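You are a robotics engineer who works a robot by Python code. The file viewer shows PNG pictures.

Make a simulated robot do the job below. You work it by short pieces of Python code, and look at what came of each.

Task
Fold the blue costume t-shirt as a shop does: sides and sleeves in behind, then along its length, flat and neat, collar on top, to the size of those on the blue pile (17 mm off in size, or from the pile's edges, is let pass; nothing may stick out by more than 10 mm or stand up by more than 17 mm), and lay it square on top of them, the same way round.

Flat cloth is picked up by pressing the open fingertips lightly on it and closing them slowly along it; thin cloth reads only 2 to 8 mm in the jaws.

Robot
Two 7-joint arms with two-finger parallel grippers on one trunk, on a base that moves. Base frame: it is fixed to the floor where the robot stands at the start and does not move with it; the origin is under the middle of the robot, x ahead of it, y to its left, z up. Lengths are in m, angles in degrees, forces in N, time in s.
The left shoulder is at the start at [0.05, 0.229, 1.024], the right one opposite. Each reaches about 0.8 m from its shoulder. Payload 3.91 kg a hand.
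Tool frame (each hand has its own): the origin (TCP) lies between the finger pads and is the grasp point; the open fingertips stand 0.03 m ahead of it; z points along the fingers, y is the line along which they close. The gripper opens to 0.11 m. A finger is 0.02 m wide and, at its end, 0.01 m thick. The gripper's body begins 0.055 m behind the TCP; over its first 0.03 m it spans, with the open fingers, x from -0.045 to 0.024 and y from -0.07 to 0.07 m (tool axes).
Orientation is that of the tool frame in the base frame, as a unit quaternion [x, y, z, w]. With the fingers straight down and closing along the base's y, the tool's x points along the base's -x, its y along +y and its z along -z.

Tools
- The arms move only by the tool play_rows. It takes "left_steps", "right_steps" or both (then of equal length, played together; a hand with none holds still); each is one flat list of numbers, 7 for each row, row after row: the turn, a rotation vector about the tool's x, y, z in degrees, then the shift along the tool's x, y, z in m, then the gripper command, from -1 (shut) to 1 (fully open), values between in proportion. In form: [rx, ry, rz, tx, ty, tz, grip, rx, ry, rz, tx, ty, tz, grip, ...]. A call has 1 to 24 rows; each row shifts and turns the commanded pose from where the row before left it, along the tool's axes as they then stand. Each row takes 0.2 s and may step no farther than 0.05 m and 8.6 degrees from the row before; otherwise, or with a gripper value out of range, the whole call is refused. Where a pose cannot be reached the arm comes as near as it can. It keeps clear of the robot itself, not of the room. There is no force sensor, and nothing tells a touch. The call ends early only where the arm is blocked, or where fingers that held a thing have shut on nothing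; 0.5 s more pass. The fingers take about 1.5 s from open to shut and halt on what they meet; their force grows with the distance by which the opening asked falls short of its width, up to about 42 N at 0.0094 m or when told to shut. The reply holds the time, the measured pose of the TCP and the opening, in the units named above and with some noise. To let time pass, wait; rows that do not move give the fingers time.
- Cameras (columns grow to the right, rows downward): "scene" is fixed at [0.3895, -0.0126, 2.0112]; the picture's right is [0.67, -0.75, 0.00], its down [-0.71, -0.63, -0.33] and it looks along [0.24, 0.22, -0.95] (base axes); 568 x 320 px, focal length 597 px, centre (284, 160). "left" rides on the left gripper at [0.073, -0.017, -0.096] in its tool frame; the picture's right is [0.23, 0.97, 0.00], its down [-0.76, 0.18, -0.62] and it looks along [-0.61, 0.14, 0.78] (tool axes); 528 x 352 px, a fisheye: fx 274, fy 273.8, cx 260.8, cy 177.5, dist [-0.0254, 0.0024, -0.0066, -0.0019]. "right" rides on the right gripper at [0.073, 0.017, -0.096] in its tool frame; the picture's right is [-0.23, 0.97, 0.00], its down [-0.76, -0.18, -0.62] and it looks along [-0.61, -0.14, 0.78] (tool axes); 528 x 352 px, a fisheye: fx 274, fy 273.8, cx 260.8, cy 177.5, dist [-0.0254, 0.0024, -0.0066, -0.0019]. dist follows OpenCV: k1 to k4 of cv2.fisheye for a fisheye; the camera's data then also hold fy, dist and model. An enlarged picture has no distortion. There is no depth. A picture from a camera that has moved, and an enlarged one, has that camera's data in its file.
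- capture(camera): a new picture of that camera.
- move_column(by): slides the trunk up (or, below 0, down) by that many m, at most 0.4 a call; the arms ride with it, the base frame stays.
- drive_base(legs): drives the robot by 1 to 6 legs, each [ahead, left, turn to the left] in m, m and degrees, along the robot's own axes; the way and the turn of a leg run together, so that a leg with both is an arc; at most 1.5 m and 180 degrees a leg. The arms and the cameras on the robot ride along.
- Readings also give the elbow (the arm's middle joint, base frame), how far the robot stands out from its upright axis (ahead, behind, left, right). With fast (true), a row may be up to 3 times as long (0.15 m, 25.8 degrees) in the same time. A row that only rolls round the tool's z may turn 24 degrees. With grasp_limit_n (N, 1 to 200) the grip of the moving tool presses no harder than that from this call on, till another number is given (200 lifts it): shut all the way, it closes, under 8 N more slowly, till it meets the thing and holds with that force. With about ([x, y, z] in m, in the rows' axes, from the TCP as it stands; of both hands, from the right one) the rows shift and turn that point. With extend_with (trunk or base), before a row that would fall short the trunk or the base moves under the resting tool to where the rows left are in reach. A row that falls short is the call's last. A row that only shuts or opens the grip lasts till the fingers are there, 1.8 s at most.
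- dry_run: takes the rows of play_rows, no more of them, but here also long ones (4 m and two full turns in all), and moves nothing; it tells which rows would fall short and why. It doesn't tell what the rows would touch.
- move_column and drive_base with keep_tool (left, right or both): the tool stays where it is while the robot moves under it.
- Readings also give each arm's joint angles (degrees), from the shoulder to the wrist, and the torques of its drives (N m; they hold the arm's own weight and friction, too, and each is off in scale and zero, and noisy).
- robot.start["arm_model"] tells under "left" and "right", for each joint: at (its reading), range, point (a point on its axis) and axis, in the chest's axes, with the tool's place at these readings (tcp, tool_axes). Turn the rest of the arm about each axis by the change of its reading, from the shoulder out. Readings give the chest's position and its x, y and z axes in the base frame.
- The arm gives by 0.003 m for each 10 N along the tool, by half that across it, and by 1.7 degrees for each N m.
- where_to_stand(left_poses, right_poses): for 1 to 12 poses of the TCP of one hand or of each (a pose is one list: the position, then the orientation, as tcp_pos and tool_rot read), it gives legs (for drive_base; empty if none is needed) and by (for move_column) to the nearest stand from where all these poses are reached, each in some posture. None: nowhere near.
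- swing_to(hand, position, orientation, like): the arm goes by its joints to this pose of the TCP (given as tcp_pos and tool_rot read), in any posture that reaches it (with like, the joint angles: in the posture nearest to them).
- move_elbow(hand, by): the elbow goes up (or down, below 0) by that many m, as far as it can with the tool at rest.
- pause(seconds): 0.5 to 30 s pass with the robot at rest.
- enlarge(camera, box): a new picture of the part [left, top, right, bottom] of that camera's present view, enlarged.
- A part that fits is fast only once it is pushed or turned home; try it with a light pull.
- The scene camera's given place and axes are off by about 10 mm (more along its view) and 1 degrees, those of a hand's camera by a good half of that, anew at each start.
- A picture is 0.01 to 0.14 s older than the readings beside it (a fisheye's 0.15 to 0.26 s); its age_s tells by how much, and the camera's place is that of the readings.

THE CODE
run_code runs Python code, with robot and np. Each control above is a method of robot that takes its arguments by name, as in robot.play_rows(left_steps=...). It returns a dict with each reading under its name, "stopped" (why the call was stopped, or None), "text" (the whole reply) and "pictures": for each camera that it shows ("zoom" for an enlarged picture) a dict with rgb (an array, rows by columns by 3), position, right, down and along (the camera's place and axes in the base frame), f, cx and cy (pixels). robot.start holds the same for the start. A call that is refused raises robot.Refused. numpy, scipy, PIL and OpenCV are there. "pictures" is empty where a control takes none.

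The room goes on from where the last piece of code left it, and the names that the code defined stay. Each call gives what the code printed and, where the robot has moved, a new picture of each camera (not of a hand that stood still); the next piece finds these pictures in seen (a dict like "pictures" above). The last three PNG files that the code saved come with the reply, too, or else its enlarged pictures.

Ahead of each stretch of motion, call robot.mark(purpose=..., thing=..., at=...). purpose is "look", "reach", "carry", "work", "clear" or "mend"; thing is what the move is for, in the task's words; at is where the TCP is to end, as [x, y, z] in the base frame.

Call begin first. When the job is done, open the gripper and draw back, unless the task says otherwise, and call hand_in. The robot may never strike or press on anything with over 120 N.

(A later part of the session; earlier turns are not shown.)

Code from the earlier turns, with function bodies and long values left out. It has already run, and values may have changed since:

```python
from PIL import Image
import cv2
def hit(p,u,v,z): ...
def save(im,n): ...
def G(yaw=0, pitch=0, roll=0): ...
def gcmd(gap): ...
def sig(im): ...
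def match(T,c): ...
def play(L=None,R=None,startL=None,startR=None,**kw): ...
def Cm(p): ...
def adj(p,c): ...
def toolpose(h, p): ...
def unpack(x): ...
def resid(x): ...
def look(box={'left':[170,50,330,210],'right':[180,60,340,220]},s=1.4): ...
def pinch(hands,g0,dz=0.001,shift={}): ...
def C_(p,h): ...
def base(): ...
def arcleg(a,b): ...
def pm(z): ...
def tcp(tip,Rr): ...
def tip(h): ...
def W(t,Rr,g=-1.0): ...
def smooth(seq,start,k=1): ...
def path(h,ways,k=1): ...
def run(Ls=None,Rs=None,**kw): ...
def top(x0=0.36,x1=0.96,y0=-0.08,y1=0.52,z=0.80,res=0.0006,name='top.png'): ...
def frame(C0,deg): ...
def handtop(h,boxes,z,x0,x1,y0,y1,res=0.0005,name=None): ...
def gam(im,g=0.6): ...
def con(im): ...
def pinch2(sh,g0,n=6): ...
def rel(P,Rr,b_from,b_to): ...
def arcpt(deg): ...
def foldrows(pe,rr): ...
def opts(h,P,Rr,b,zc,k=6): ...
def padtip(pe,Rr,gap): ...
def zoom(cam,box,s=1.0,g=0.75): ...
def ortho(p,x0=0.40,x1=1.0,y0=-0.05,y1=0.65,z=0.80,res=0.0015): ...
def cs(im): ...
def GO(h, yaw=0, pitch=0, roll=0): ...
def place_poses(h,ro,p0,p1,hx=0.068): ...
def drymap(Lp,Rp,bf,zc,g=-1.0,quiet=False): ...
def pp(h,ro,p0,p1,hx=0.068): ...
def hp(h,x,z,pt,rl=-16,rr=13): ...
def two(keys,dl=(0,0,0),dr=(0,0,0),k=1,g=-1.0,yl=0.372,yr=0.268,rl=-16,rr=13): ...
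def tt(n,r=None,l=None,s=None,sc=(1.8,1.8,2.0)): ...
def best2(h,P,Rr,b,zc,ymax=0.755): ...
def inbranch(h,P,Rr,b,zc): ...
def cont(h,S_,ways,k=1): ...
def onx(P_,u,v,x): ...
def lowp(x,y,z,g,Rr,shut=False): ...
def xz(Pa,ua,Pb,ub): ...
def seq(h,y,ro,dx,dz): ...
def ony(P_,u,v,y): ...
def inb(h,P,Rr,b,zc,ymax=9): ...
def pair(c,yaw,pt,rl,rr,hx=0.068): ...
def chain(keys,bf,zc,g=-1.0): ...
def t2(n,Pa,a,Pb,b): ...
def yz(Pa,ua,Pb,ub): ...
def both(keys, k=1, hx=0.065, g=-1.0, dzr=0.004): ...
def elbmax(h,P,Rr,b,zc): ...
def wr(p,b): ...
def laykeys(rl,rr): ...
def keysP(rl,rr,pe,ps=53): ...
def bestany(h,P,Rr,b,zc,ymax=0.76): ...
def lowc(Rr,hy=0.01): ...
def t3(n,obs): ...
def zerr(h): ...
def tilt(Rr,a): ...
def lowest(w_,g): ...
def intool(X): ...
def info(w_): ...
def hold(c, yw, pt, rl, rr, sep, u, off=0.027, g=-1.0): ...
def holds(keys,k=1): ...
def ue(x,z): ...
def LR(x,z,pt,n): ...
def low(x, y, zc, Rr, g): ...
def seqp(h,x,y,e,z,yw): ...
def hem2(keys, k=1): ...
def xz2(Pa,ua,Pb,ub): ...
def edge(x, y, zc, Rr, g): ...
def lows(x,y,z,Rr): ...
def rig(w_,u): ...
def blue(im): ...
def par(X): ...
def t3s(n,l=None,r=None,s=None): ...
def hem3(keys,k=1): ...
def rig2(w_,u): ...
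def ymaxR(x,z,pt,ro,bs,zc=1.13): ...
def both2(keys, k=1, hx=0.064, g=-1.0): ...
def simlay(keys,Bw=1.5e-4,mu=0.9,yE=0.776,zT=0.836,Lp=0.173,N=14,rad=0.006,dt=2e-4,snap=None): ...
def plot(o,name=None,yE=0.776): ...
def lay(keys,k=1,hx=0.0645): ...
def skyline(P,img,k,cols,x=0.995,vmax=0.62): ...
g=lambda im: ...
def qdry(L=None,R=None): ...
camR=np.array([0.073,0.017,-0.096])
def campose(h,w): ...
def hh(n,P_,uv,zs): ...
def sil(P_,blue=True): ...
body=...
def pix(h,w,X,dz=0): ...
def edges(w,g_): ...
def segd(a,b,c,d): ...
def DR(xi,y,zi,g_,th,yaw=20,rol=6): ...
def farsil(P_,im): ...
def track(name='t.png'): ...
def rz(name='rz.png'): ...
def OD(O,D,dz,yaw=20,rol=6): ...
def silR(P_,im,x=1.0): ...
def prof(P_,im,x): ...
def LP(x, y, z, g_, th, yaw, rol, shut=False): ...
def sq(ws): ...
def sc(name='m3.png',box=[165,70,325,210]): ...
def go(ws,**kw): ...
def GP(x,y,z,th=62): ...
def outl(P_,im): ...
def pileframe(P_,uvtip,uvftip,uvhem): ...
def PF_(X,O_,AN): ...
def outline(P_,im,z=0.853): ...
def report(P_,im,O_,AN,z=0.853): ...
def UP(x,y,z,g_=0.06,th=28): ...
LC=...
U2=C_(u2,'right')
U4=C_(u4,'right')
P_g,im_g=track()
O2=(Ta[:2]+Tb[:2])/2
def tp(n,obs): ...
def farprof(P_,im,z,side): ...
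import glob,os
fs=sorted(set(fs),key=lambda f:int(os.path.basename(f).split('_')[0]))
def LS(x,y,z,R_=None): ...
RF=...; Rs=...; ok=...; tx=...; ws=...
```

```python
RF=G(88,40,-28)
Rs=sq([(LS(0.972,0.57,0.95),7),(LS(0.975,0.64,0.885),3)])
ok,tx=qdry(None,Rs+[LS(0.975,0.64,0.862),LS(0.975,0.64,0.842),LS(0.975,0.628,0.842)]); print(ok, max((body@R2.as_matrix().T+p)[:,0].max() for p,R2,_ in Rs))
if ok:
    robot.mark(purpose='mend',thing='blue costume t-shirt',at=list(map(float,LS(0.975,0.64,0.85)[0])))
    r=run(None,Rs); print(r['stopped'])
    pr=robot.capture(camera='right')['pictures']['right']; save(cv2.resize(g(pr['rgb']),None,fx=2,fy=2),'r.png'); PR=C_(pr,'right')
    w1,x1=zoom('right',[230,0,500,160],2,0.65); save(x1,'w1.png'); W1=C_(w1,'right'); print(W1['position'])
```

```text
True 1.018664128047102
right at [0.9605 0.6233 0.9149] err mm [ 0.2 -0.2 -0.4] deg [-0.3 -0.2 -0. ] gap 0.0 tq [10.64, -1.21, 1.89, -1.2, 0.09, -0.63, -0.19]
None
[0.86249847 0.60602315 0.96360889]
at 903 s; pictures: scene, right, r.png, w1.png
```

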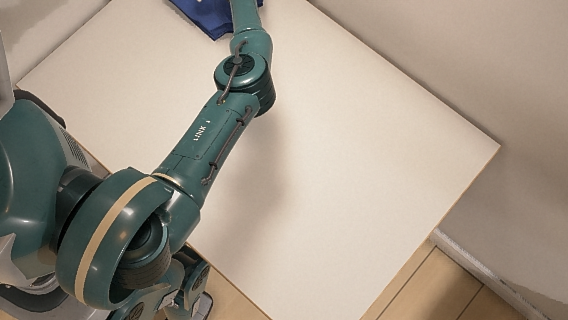

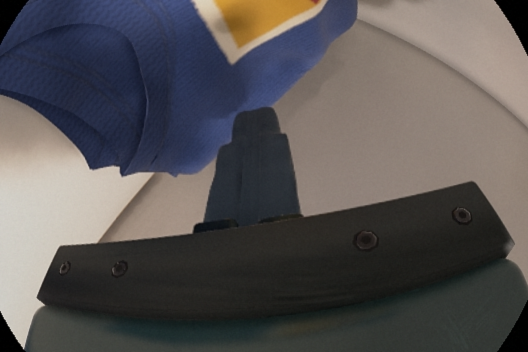

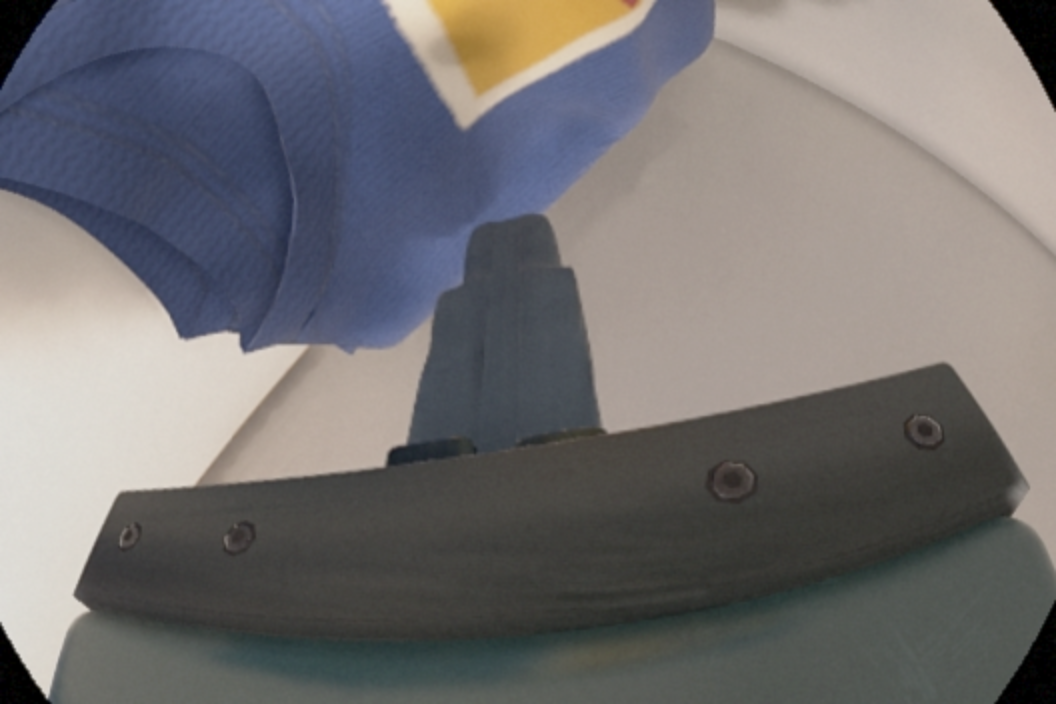

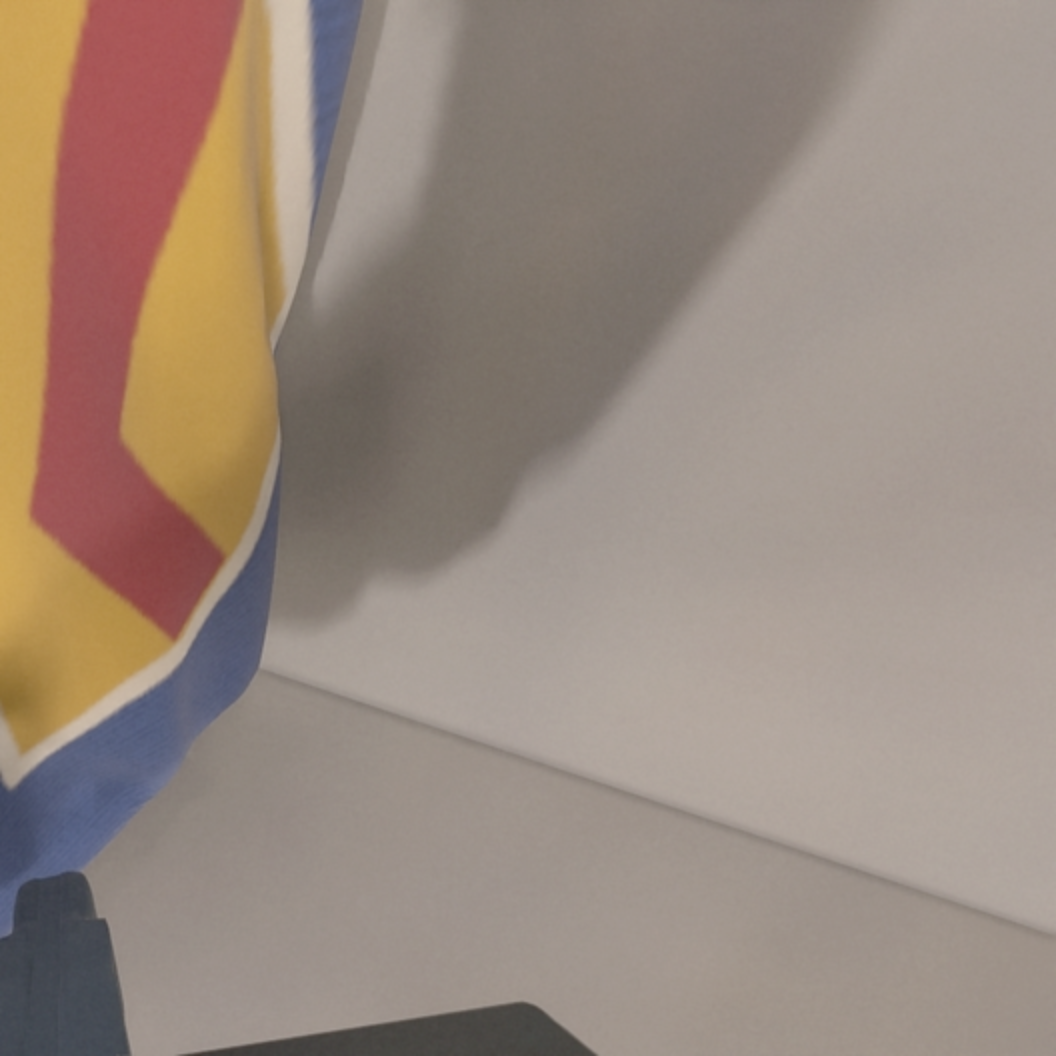

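```python
w2,x2=zoom('right',[170,0,480,12],2,0.65); save(x2,'w2.png'); W2=C_(w2,'right')
t3('shield far',[(P_g,(436,753),2),(W1,(20,757),2)])
t3('chev tip',[(P_g,(530,619),2),(W1,(30,516),2)])
t3('chev in',[(P_g,(627,642),2),(W1,(121,438),2)])
t3('chev far',[(P_g,(622,813),2),(W1,(176,641),2)])
t3('chev far2',[(P_g,(700,800),2),(W1,(227,560),2)])
t3('shield tip',[(P_g,(825,706),2),(W1,(284,310),2)])
t3('pile far tip',[(P_g,(87,660),2),(PR,(180,337),2)])
t3('far tip',[(P_g,(116,706),2),(PR,(245,351),2)])
```

```text
shield far [0.9546 0.6639 0.8624] [array([-2. ,  1.4]), array([ 0.2, -2.9])]
chev tip [0.9091 0.6821 0.8662] [array([-1.5,  2.9]), array([-1.1, -6.2])]
chev in [0.9093 0.7104 0.8652] [array([-1.8,  3.9]), array([-0.8, -8.6])]
chev far [0.9559 0.722  0.8707] [array([-1.7,  2. ]), array([ 0.3, -3.3])]
chev far2 [0.9464 0.7436 0.8712] [array([-2. ,  2.8]), array([ 0.4, -4.9])]
shield tip [0.9139 0.7734 0.8606] [array([-1.8,  3.9]), array([ 0.5, -8.8])]
pile far tip [0.9619 0.5585 0.8363] [array([1.3, 0.7]), array([-1.1,  0.9])]
far tip [0.9637 0.5727 0.8603] [array([1.7, 0.6]), array([-1.3,  1.3])]
at 903 s; pictures: w2.png
```

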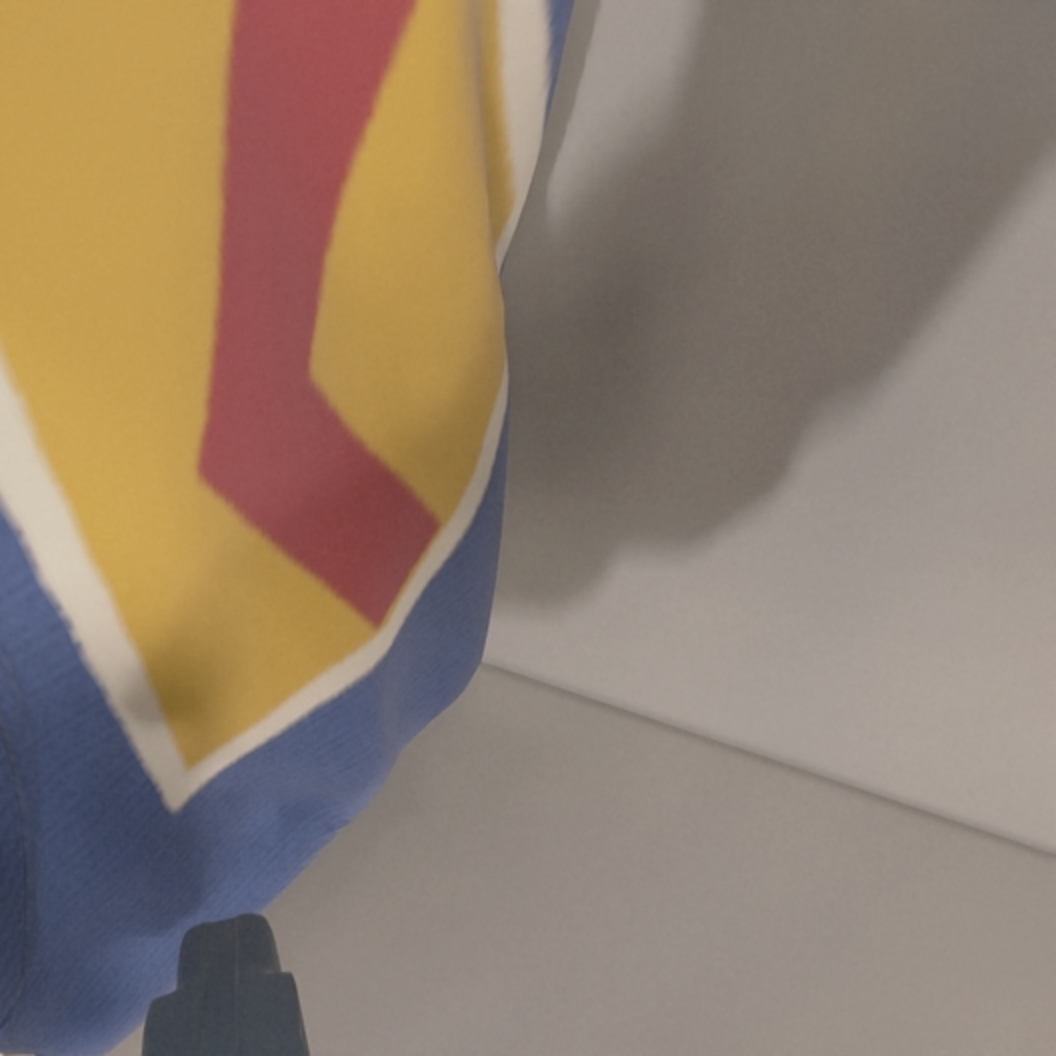

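```python
r=go([(LS(0.975,0.64,0.865),1),(LS(0.975,0.64,0.851),1)])
zc=0.851; e0=zerr('right')[2]
while zerr('right')[2]<1.5 and zc>0.841:
    zc-=0.0025; r=go([(LS(0.975,0.64,zc),1)])
print(zc,zerr('right'))
P_h,im_h=track(); M4=sc(box=[100,0,380,200])
```

```text
right at [0.9609 0.6232 0.8824] err mm [ 0.6 -0.3  1.1] deg [-0.1 -0.2  0.1] gap 0.0 tq [10.13, -1.06, 1.28, -0.05, 0.04, -0.54, -0.18]
None (array([0.9756, 0.6397, 0.8621]), array([0.9756, 0.6397, 0.8621]))
right at [0.9607 0.6236 0.8805] err mm [0.4 0.1 1.7] deg [-0.1 -0.2  0.1] gap 0.0 tq [9.72, -1.62, 1.28, -0.6, 0.21, -0.35, -0.22]
None (array([0.9754, 0.6401, 0.8602]), array([0.9754, 0.6401, 0.8602]))
0.8485 [0.4 0.1 1.7]
Phem(6.1,1.3) Ptip(5.9,0.6) Pftip(-8.7,-2.3)? Pfold(5.7,-8.6) shoulder(-2.0,-3.7)? tip(-6.9,-4.1)? ftip(12.4,15.3)? fhem(7.3,5.0) foldN(-1.3,-5.1) shN(-8.5,1.6) shF(-11.6,3.1) chev(-8.8,2.6) shTip(-6.2,-2.6) farfold(0.0,9.6) tbl(-0.0,-0.2) 
far sil dx [3.3 4.7 2.6 2.2 4.4 2.9 1. ]
at 904 s; pictures: scene, right, t.png, m3.png
```

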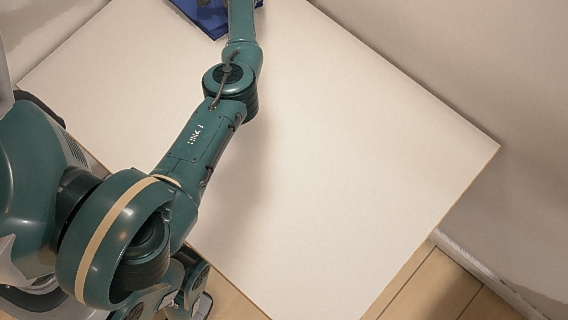

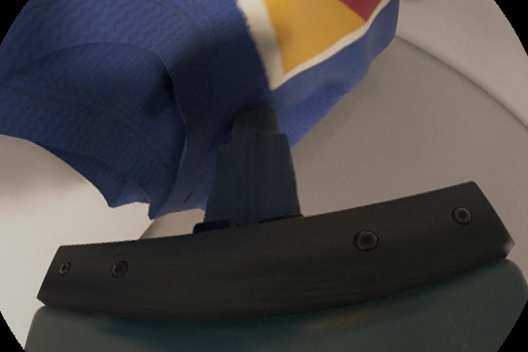

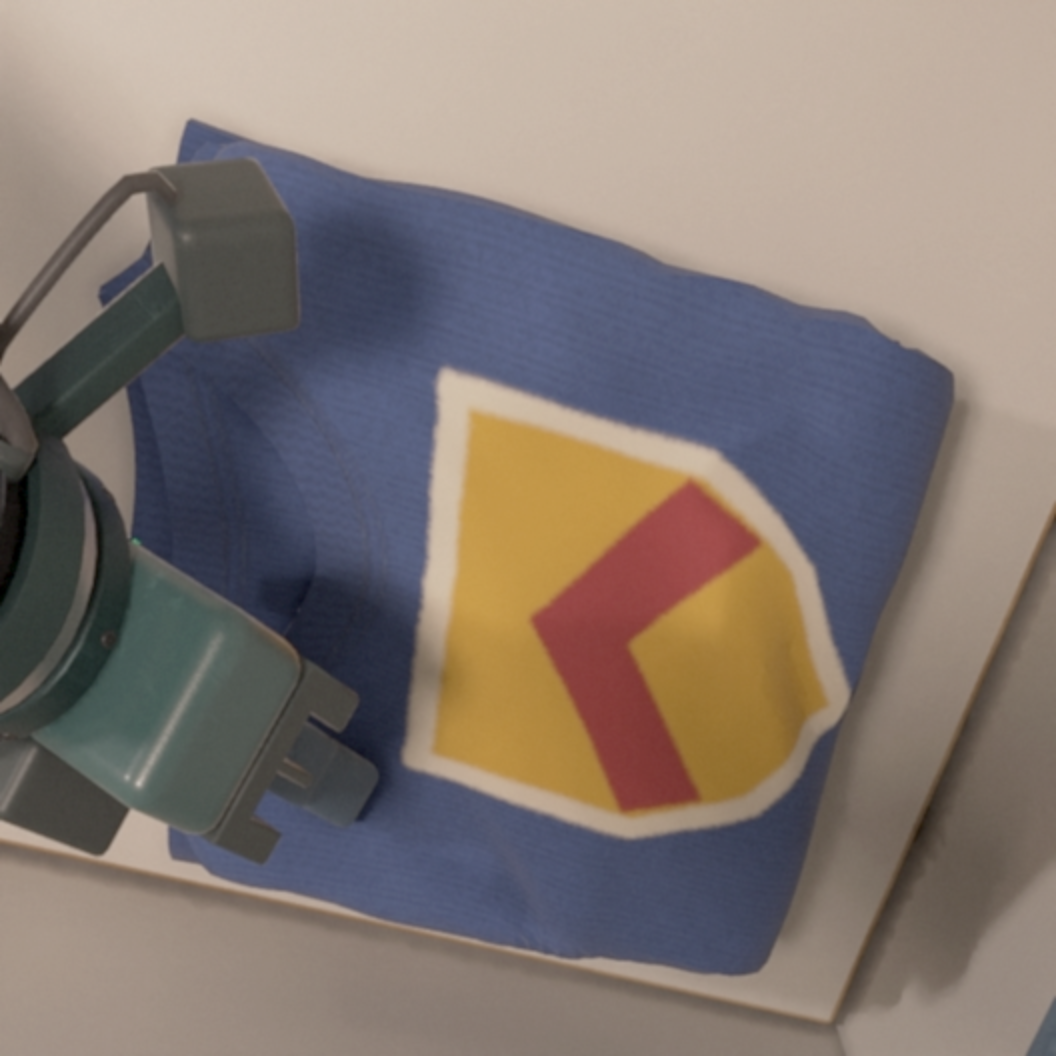

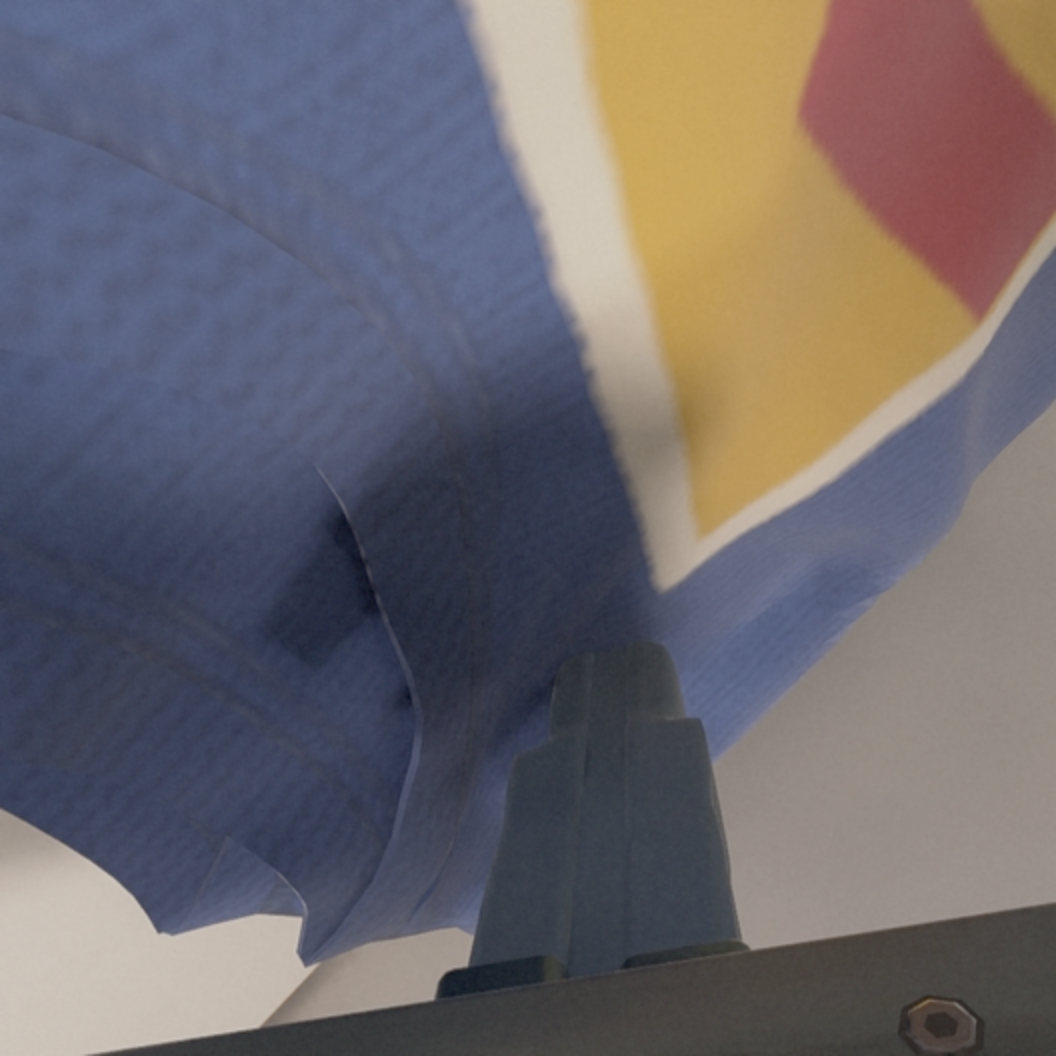

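```python
r=go([(LS(0.975,0.64,0.847),1),(LS(0.975,0.632,0.847),3)])
P_h,im_h=track(); M4=sc(box=[100,0,380,200])
```

```text
right at [0.9601 0.6172 0.8798] err mm [-0.2  1.7  2.5] deg [ 0.1 -0.3  0.1] gap 0.0 tq [9.19, 1.11, 0.94, -0.68, 0.01, -0.05, -0.2]
None (array([0.9748, 0.6338, 0.8596]), array([0.9748, 0.6338, 0.8596]))
Phem(6.3,1.5) Ptip(-9.3,6.1)? Pftip(-5.6,-12.0)? Pfold(6.1,-9.3) shoulder(7.2,-12.3)? tip(11.9,3.3) ftip(10.5,7.0)? fhem(6.9,4.5) foldN(-0.7,-4.7) shN(-8.6,1.0) shF(-12.7,-1.8) chev(-7.5,0.5) shTip(-5.7,-2.6) farfold(0.4,8.8) tbl(-0.3,-0.2) 
far sil dx [2.8 3.8 1.3 0.6 3.1 3.1 1.6]
at 905 s; pictures: scene, right, t.png, m3.png
```

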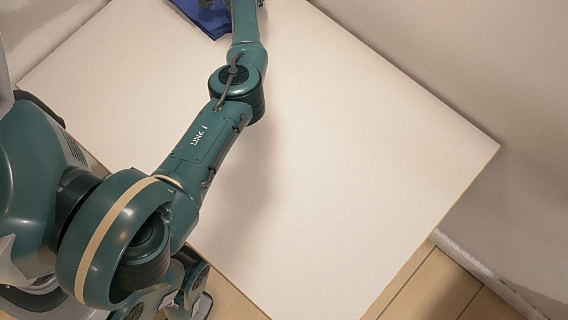

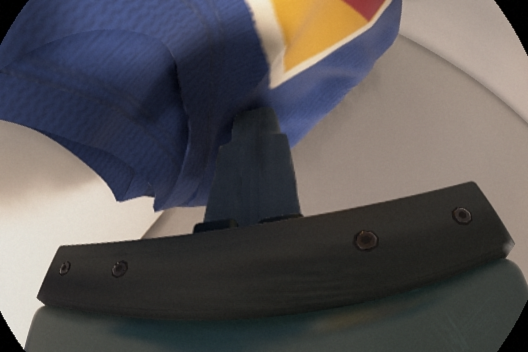

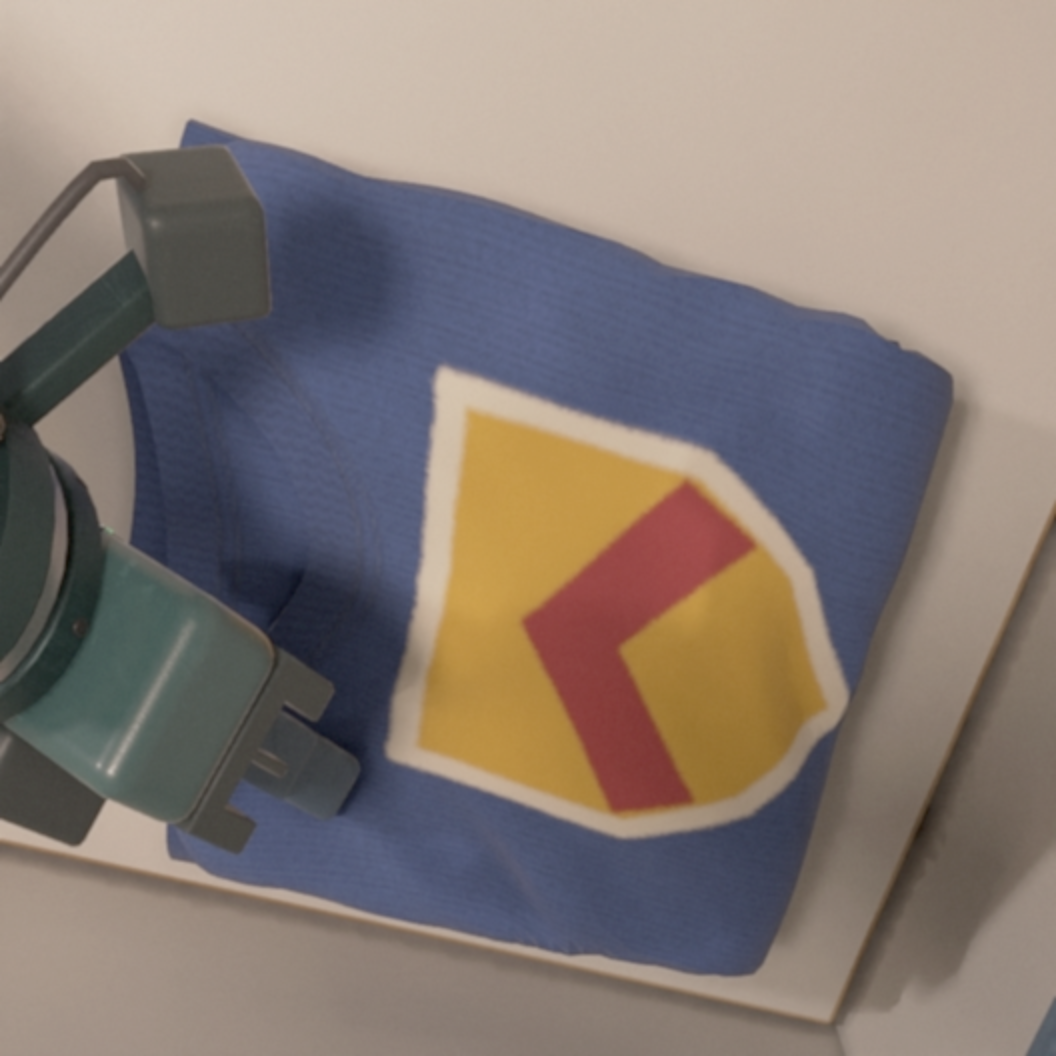

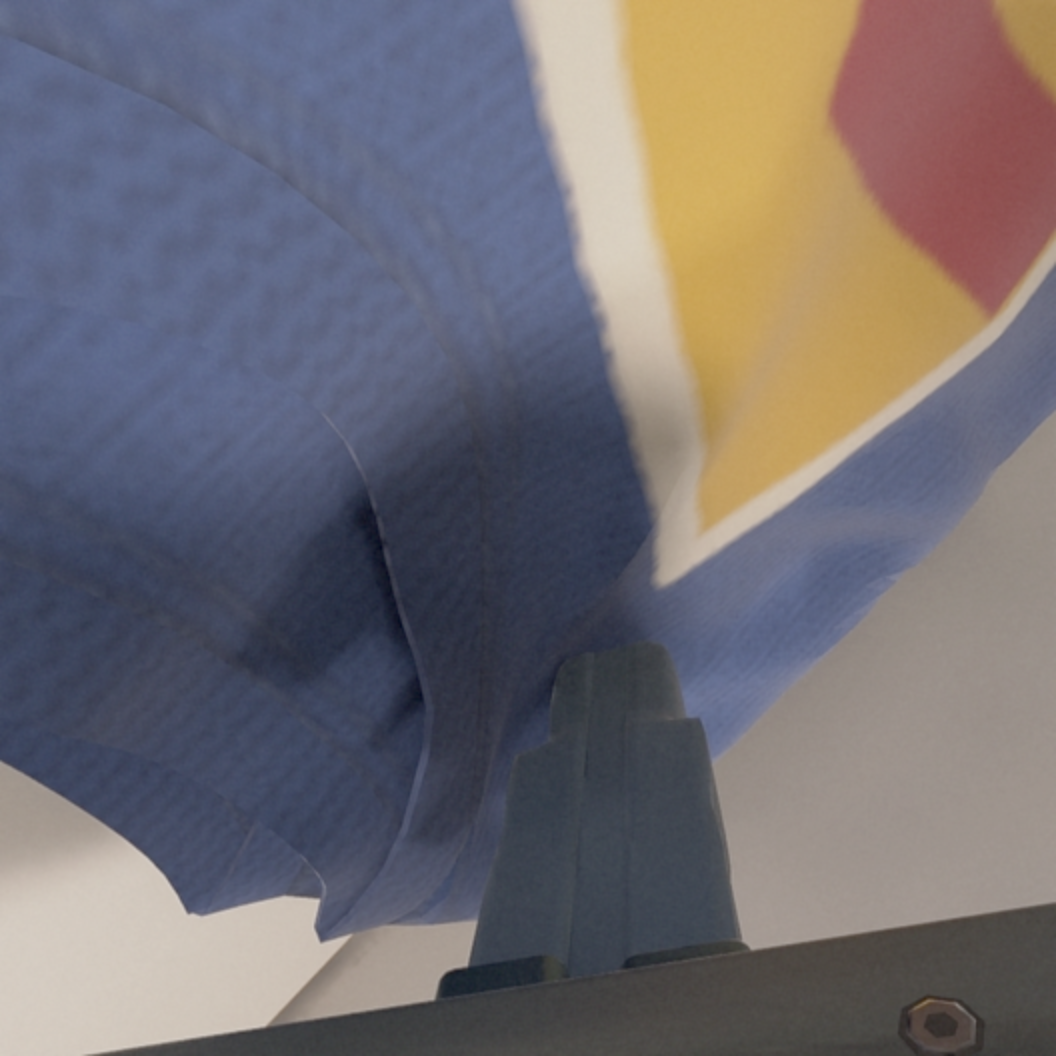

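```python
r=go([(LS(0.9755,0.627,0.847),2)])
P_h,im_h=track(); M4=sc(box=[80,20,360,260])
```

```text
right at [0.9599 0.6122 0.8792] err mm [-0.9  1.7  1.9] deg [ 0.1 -0.2  0.2] gap 0.0 tq [9.72, 1.06, 0.6, -1.08, -0.03, -0.09, -0.18]
None (array([0.9746, 0.6288, 0.859 ]), array([0.9746, 0.6288, 0.859 ]))
Phem(6.1,1.4) Ptip(-9.8,1.9)? Pftip(-11.7,-14.9)? Pfold(6.4,-9.2) shoulder(0.8,-8.3)? tip(12.0,3.2) ftip(10.1,2.7)? fhem(7.0,4.5) foldN(-0.6,-5.0) shN(-8.9,0.6) shF(-12.3,-4.2) chev(-7.4,-0.8) shTip(-4.7,-2.6) farfold(1.2,7.9) tbl(-0.6,-0.3) 
far sil dx [ 2.5  3.6  0.7 -0.4  2.8  3.9  1.7]
at 906 s; pictures: scene, right, t.png, m3.png
```

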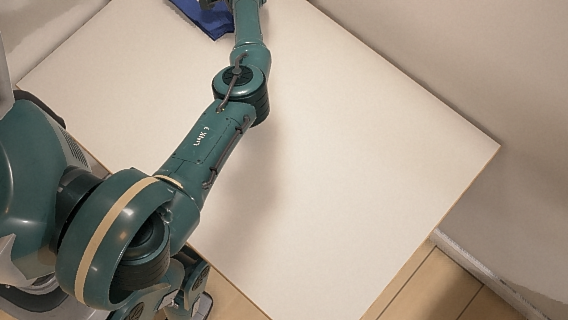

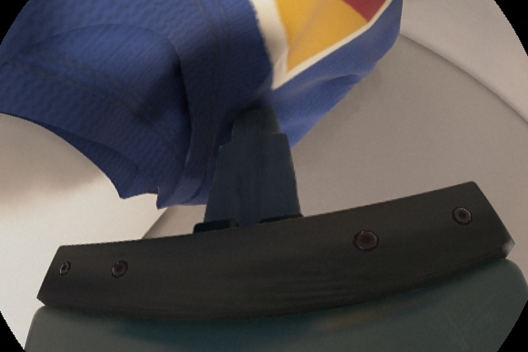

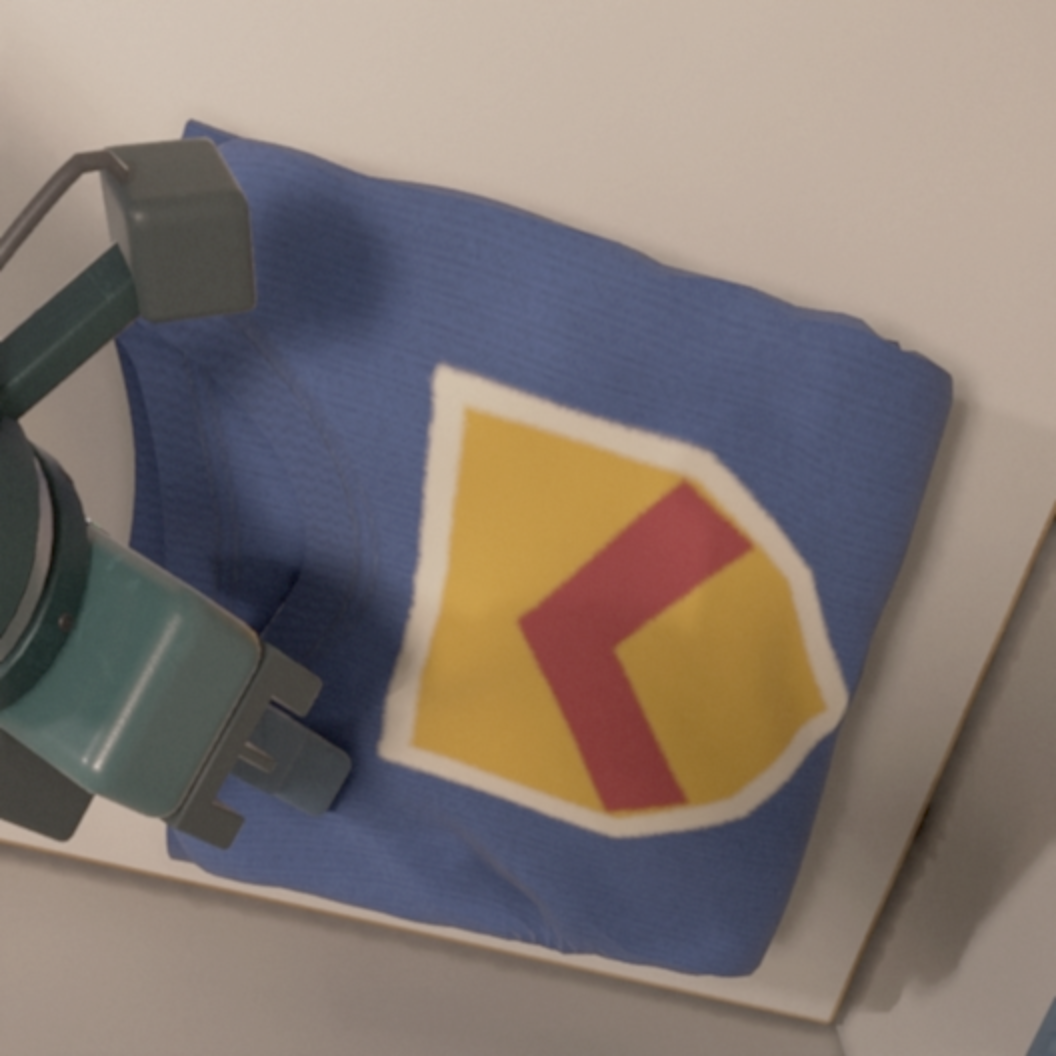

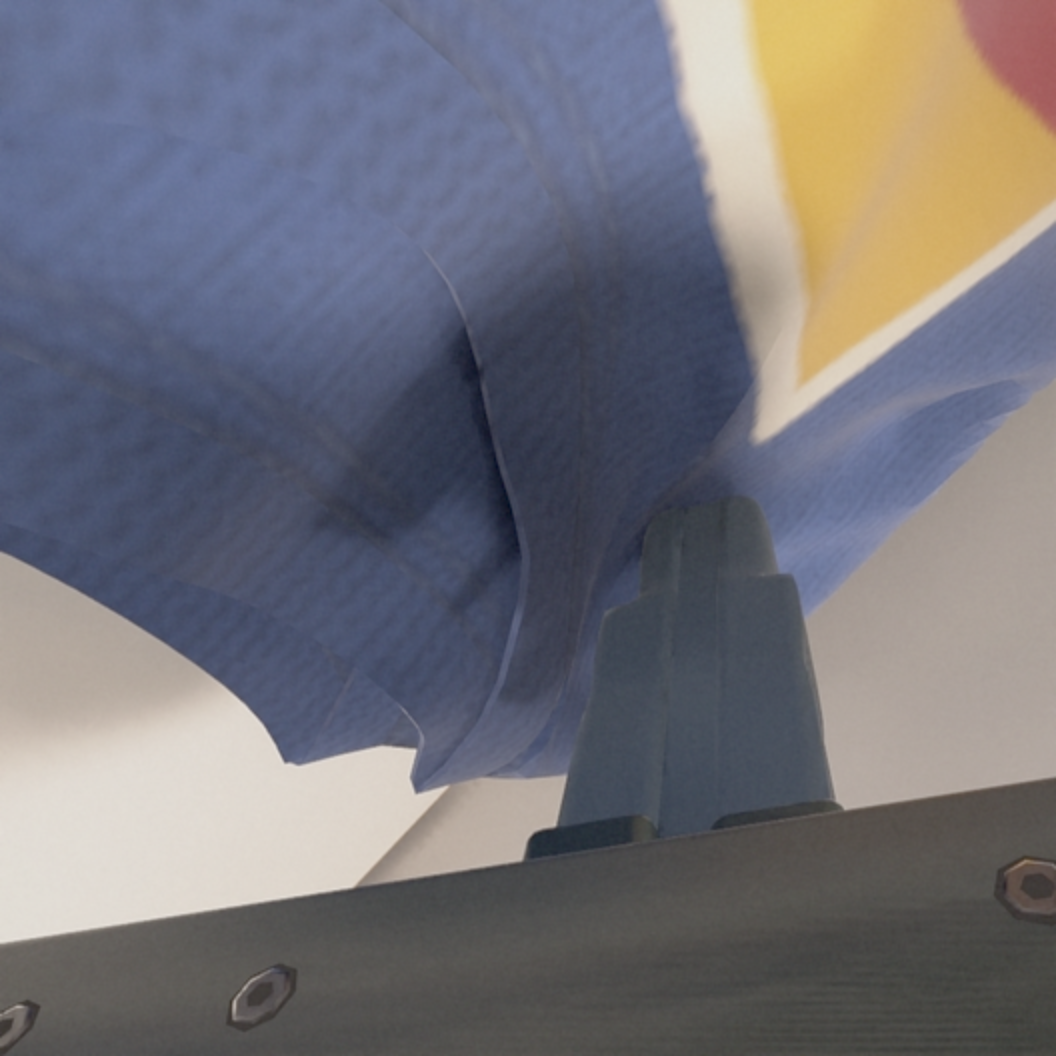

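```python
Rs=sq([(LS(0.9755,0.6285,0.856),1),(LS(0.975,0.62,0.88),1),(W([0.965,0.53,0.93],G(84,40,-14),gcmd(0.04)),3),(W([0.965,0.49,0.94],G(82,40,-6),gcmd(0.04)),2)])
ok,tx=qdry(None,Rs); print(ok)
if ok:
    robot.mark(purpose='clear',thing='blue costume t-shirt',at=list(map(float,Rs[-1][0])))
    r=run(None,Rs); print(r['stopped'])
    P_i,im_i=track(); report(P_i,im_i,O2,np.radians(0.9),0.854)
    y1,z1=zoom('right',[170,0,420,150],2,0.65); save(z1,'y1.png'); Y1=C_(y1,'right')
    y2,z2=zoom('right',[220,20,350,130],2,0.65); save(z2,'y2.png'); Y2=C_(y2,'right')
```

```text
True
right at [0.9582 0.4715 0.9639] err mm [-1.   0.1  1. ] deg [-0.  -0.1 -0.1] gap 0.0403 tq [10.43, 1.43, 3.59, 0.36, 0.59, -0.44, -0.24]
None
Phem(6.2,1.8) Ptip(6.0,1.1) Pftip(6.3,-0.1) Pfold(6.2,-8.7) shoulder(-1.6,-3.0)? tip(12.1,3.6) ftip(5.9,7.9)? fhem(7.0,4.9) foldN(-0.8,-4.5) shN(-8.7,1.3) shF(-10.8,-0.8) chev(-7.7,1.0) shTip(-5.3,-2.2) farfold(1.0,8.9) tbl(-0.4,0.6) 
far sil dx [3.3 5.  2.9 1.8 4.3 4.3 1.7]
y    [ 35  50  65  80  95 110 125 140 155 170 185 200 215]
near [-95 -95 -95 -96 -97 -97 -97 -95 -95 -95 -95 -94 -92]
far  [ 95  99 100 100 101 102 101 102 101 100  99  98  97]
fold [225 227 228 227  96 228 230 231 231]
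at 908 s; pictures: scene, right, t.png, y1.png, y2.png
```

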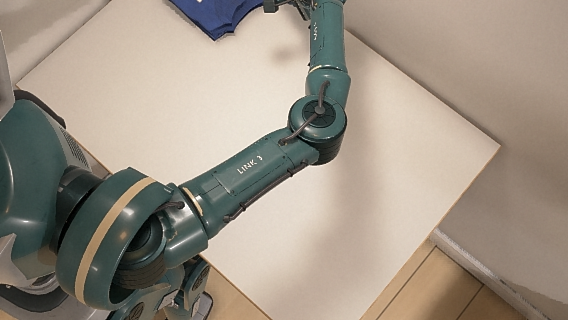

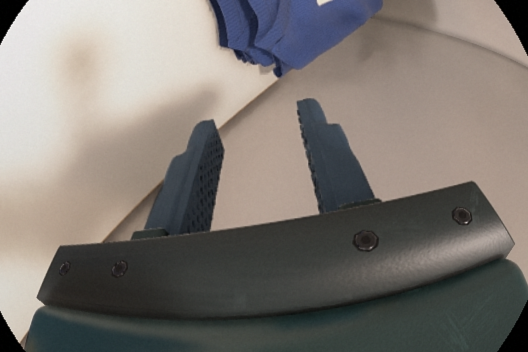

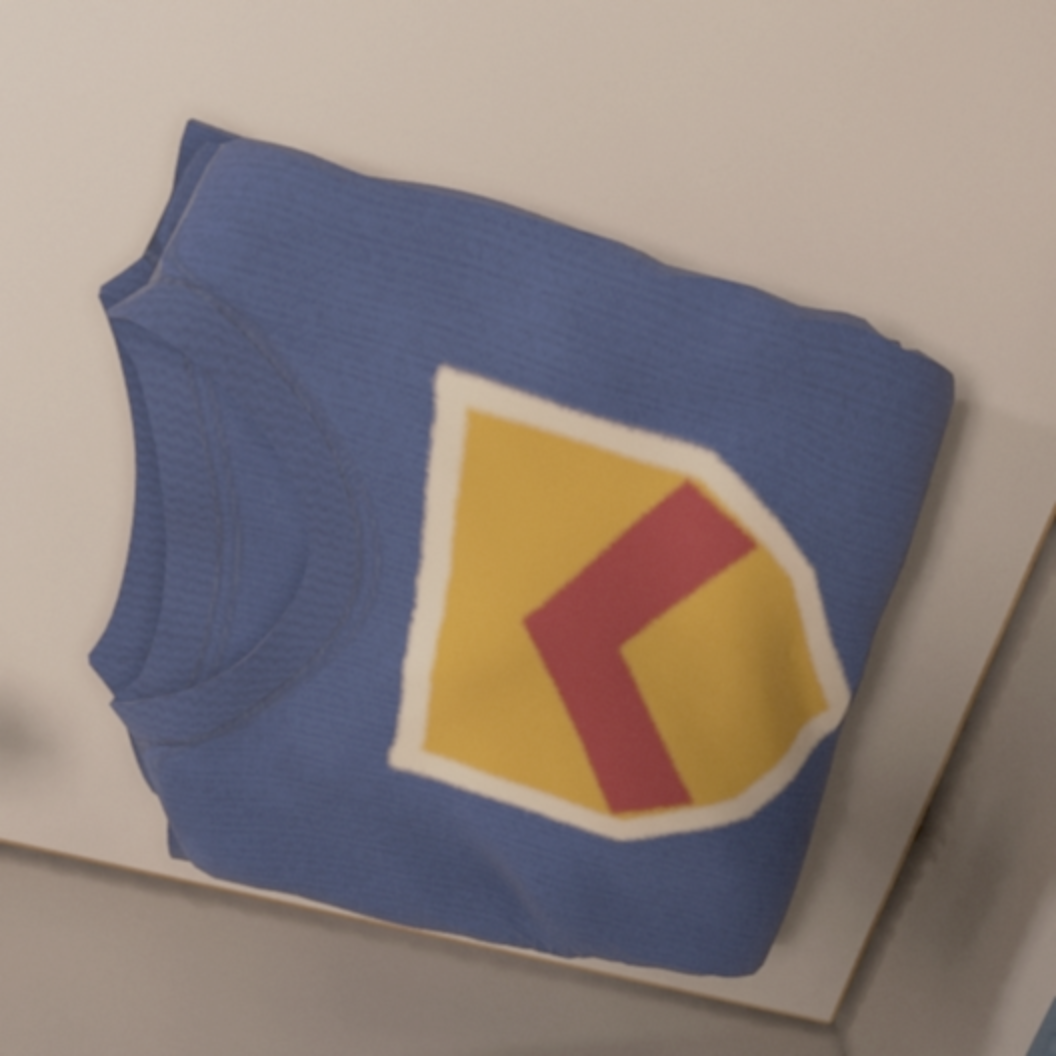

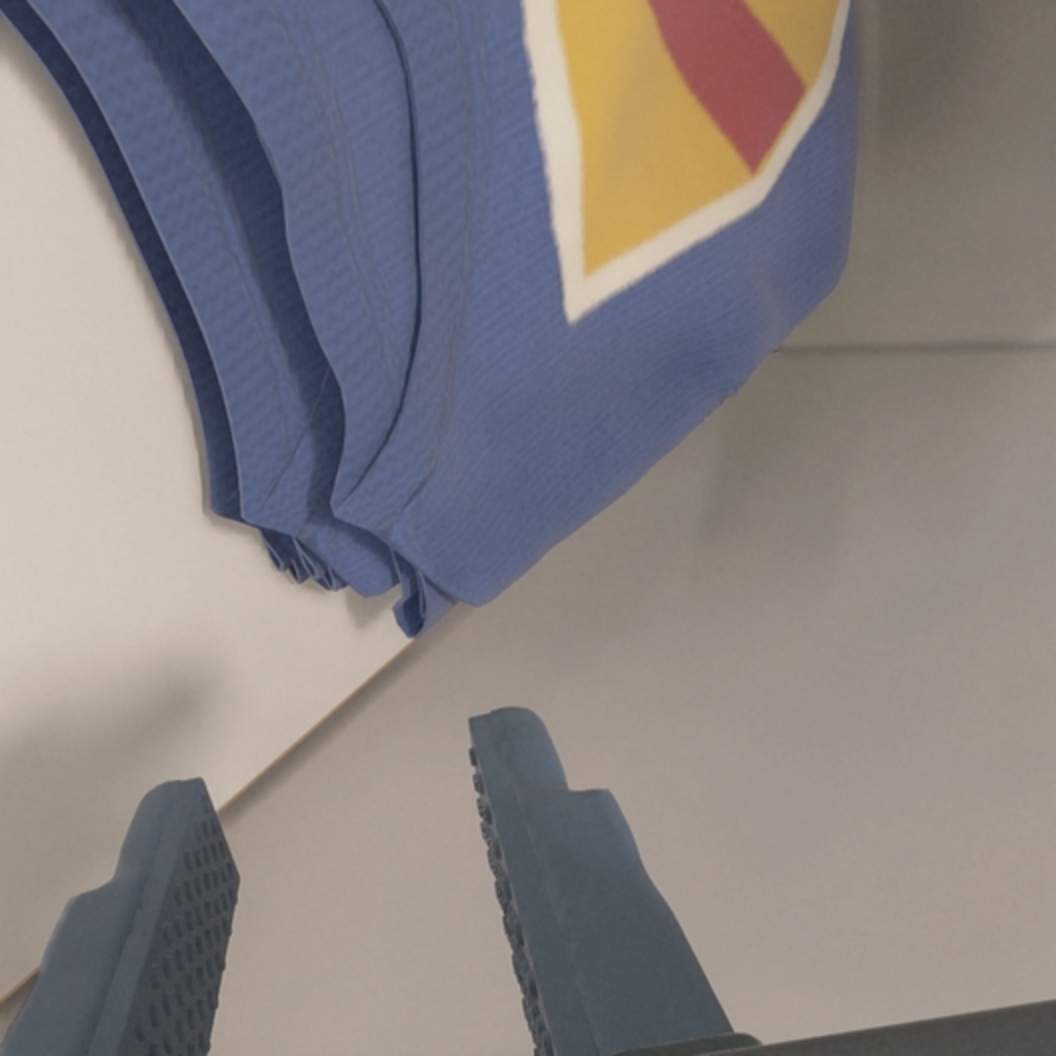

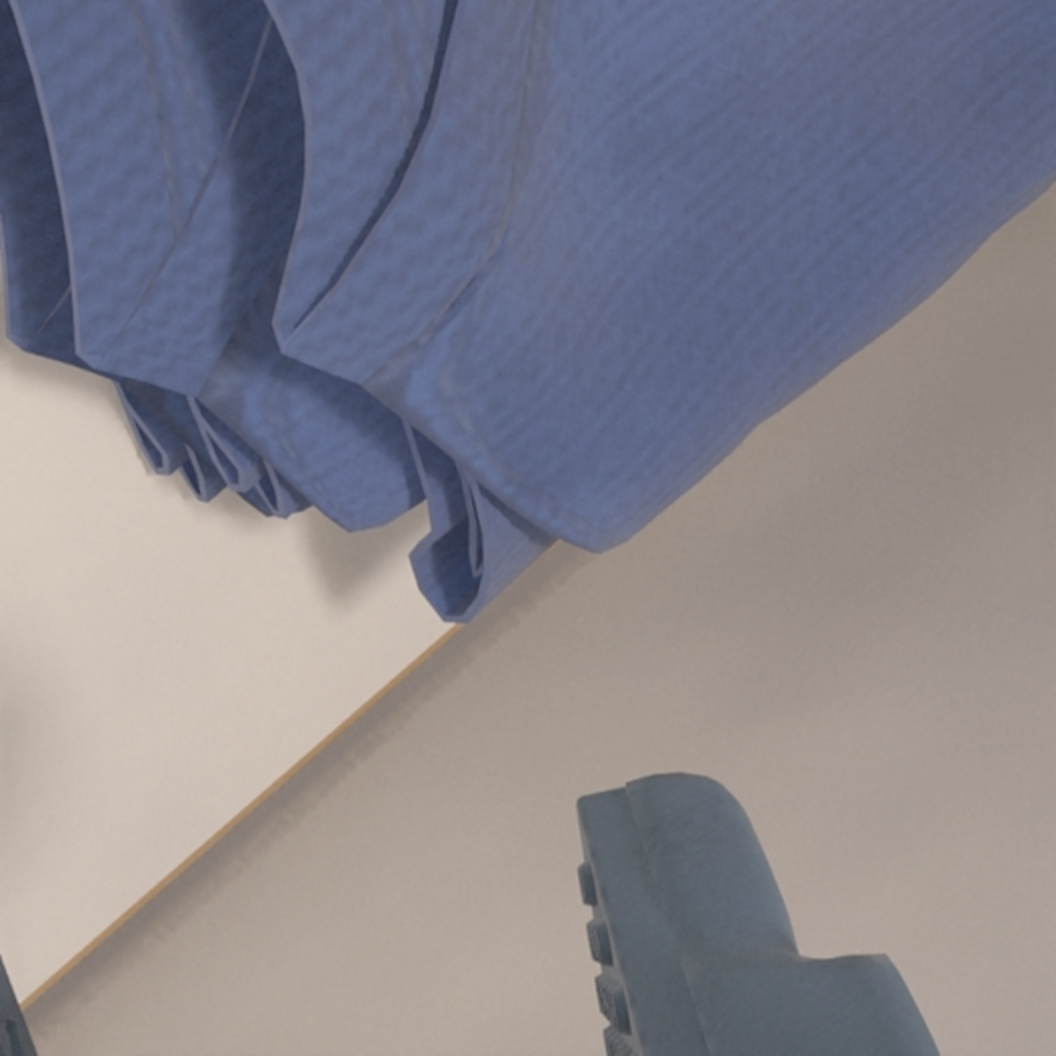

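```python
tp('pile far tip',[(P_i,(89,660),2),(Y2,(77,355),2)])
tp('kink',[(Y2,(431,535),2),(U2,(567,655),2),(U4,(712,762),2)])
for z in (0.834,0.837,0.84): print('kink at z',z,PF_(hit(Y2,431/2,535/2,z),O2,np.radians(0.9)).round(1),PF_(hit(U4,712/2,762/2,z),O2,np.radians(0.9)).round(1), ' pile tip',PF_(hit(Y2,77/2,355/2,z-0.009),O2,np.radians(0.9)).round(1),PF_(hit(U4,461/2,651/2,z-0.009),O2,np.radians(0.9)).round(1))
tp('far tip',[(P_i,(110,704),2),(Y2,(275,330),2)])
tp('far hem',[(P_i,(171,857),2),(Y2,(468,621),2)])
for z in (0.853,0.857): print('shoulder',PF_(hit(Y2,598/2,552/2,z),O2,np.radians(0.9)).round(1),'seam',PF_(hit(Y2,480/2,483/2,z),O2,np.radians(0.9)).round(1))
tp('shield far',[(P_i,(423,750),2),(Y1,(585,277),2)])
tp('chev far',[(P_i,(612,814),2),(Y1,(757,173),2)])
tp('chev far2',[(P_i,(692,803),2),(Y1,(806,90),2)])
print('near tip',PF_(hit(P_i,108/2,316/2,0.848),O2,np.radians(0.9)).round(1))
```

```text
pile far tip [0.9656 0.5559 0.8242] [array([ 0.2, -1. ]), array([1.5, 2.2])]
    pile frame [50.   0.5] z 0.8242
kink [1.0066 0.5893 0.8381] [array([ 5.5, -0.9]), array([-7.1,  4.4]), array([ 1.4, -2.1])]
    pile frame [91.5 33.2] z 0.8381
kink at z 0.834 [93.2 34.3] [92.9 33.3]  pile tip [49.  -0.1] [49.5  0.3]
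kink at z 0.837 [91.3 32.2] [92.2 32.4]  pile tip [47.8 -1.7] [49.1 -0.4]
kink at z 0.84 [89.4 30. ] [91.5 31.5]  pile tip [46.6 -3.3] [48.7 -1. ]
far tip [0.9675 0.5679 0.848 ] [array([ 0.4, -1.7]), array([2.4, 4. ])]
    pile frame [52.  12.4] z 0.848
far hem [1.0191 0.5883 0.8393] [array([0.1, 0.2]), array([-0.1, -0.5])]
    pile frame [103.9  32. ] z 0.8393
shoulder [99.9 45.9] seam [80.1 30.1]
shoulder [97.  42.4] seam [77.5 26.9]
shield far [0.9558 0.6613 0.856 ] [array([ 0.2, -0.3]), array([0.2, 0.2])]
    pile frame [ 41.8 106. ] z 0.856
chev far [0.9563 0.7205 0.8681] [array([ 0.2, -0.3]), array([0.2, 0.4])]
    pile frame [ 43.2 165.2] z 0.8681
chev far2 [0.9466 0.7431 0.8682] [array([ 0.2, -0.6]), array([0.3, 0.8])]
    pile frame [ 33.9 187.9] z 0.8682
near tip [-49.    7.5]
at 908 s; pictures: none, as the robot has not moved
```

```python
for uv in [(283,352),(365,385),(410,422),(480,483),(598,552)]: hh('seam',Y2,uv,[0.848,0.852])
for uv in [(408,428),(428,520),(460,470)]: hh('hem',Y2,uv,[0.837,0.843])
def LQ(x,y,z,g_,th=58,yaw=72,rol=-6,shut=False): return LP(x,y,z,g_,th,yaw,rol,shut)
for yaw,rol in [(72,-6),(65,-6),(72,-12)]:
    Rs=sq([(LQ(0.985,0.555,0.868,0.035,58,yaw,rol),5),(LQ(0.988,0.565,0.848,0.035,58,yaw,rol),2),(LQ(0.998,0.60,0.856,0.02,58,yaw,rol),2),(LQ(1.006,0.588,0.86,0.004,58,yaw,rol),2)])
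    ok,tx=qdry(None,Rs); B=np.vstack([body[:-4]@R2.as_matrix().T+p for p,R2,_ in Rs])
    print(yaw,rol,ok,tx[28:100],B[:,0].max().round(3),B[:,2].min().round(3),campose('right',Rs[-1])[0].round(3))
```

```text
seam [[0.969, 0.5677, 0.848], [0.9671, 0.565, 0.852]]
seam [[0.9782, 0.5773, 0.848], [0.9762, 0.5744, 0.852]]
seam [[0.9856, 0.5821, 0.848], [0.9834, 0.5791, 0.852]]
seam [[0.9983, 0.5899, 0.848], [0.9958, 0.5868, 0.852]]
seam [[1.0184, 0.6065, 0.848], [1.0156, 0.603, 0.852]]
hem [[0.9921, 0.5897, 0.837], [0.9888, 0.5853, 0.843]]
hem [[1.0044, 0.5885, 0.837], [1.0007, 0.5841, 0.843]]
hem [[1.0016, 0.596, 0.837], [0.998, 0.5913, 0.843]]
72 -6 False  row 8, 9, 11 (row 8: joint 7 at its end (1 is at the shoulder); short b 1.029 0.845 [0.897 0.529 0.938]
65 -6 True  1.023 0.845 [0.89  0.543 0.938]
72 -12 True  1.019 0.843 [0.888 0.541 0.933]
at 908 s; pictures: scene
```

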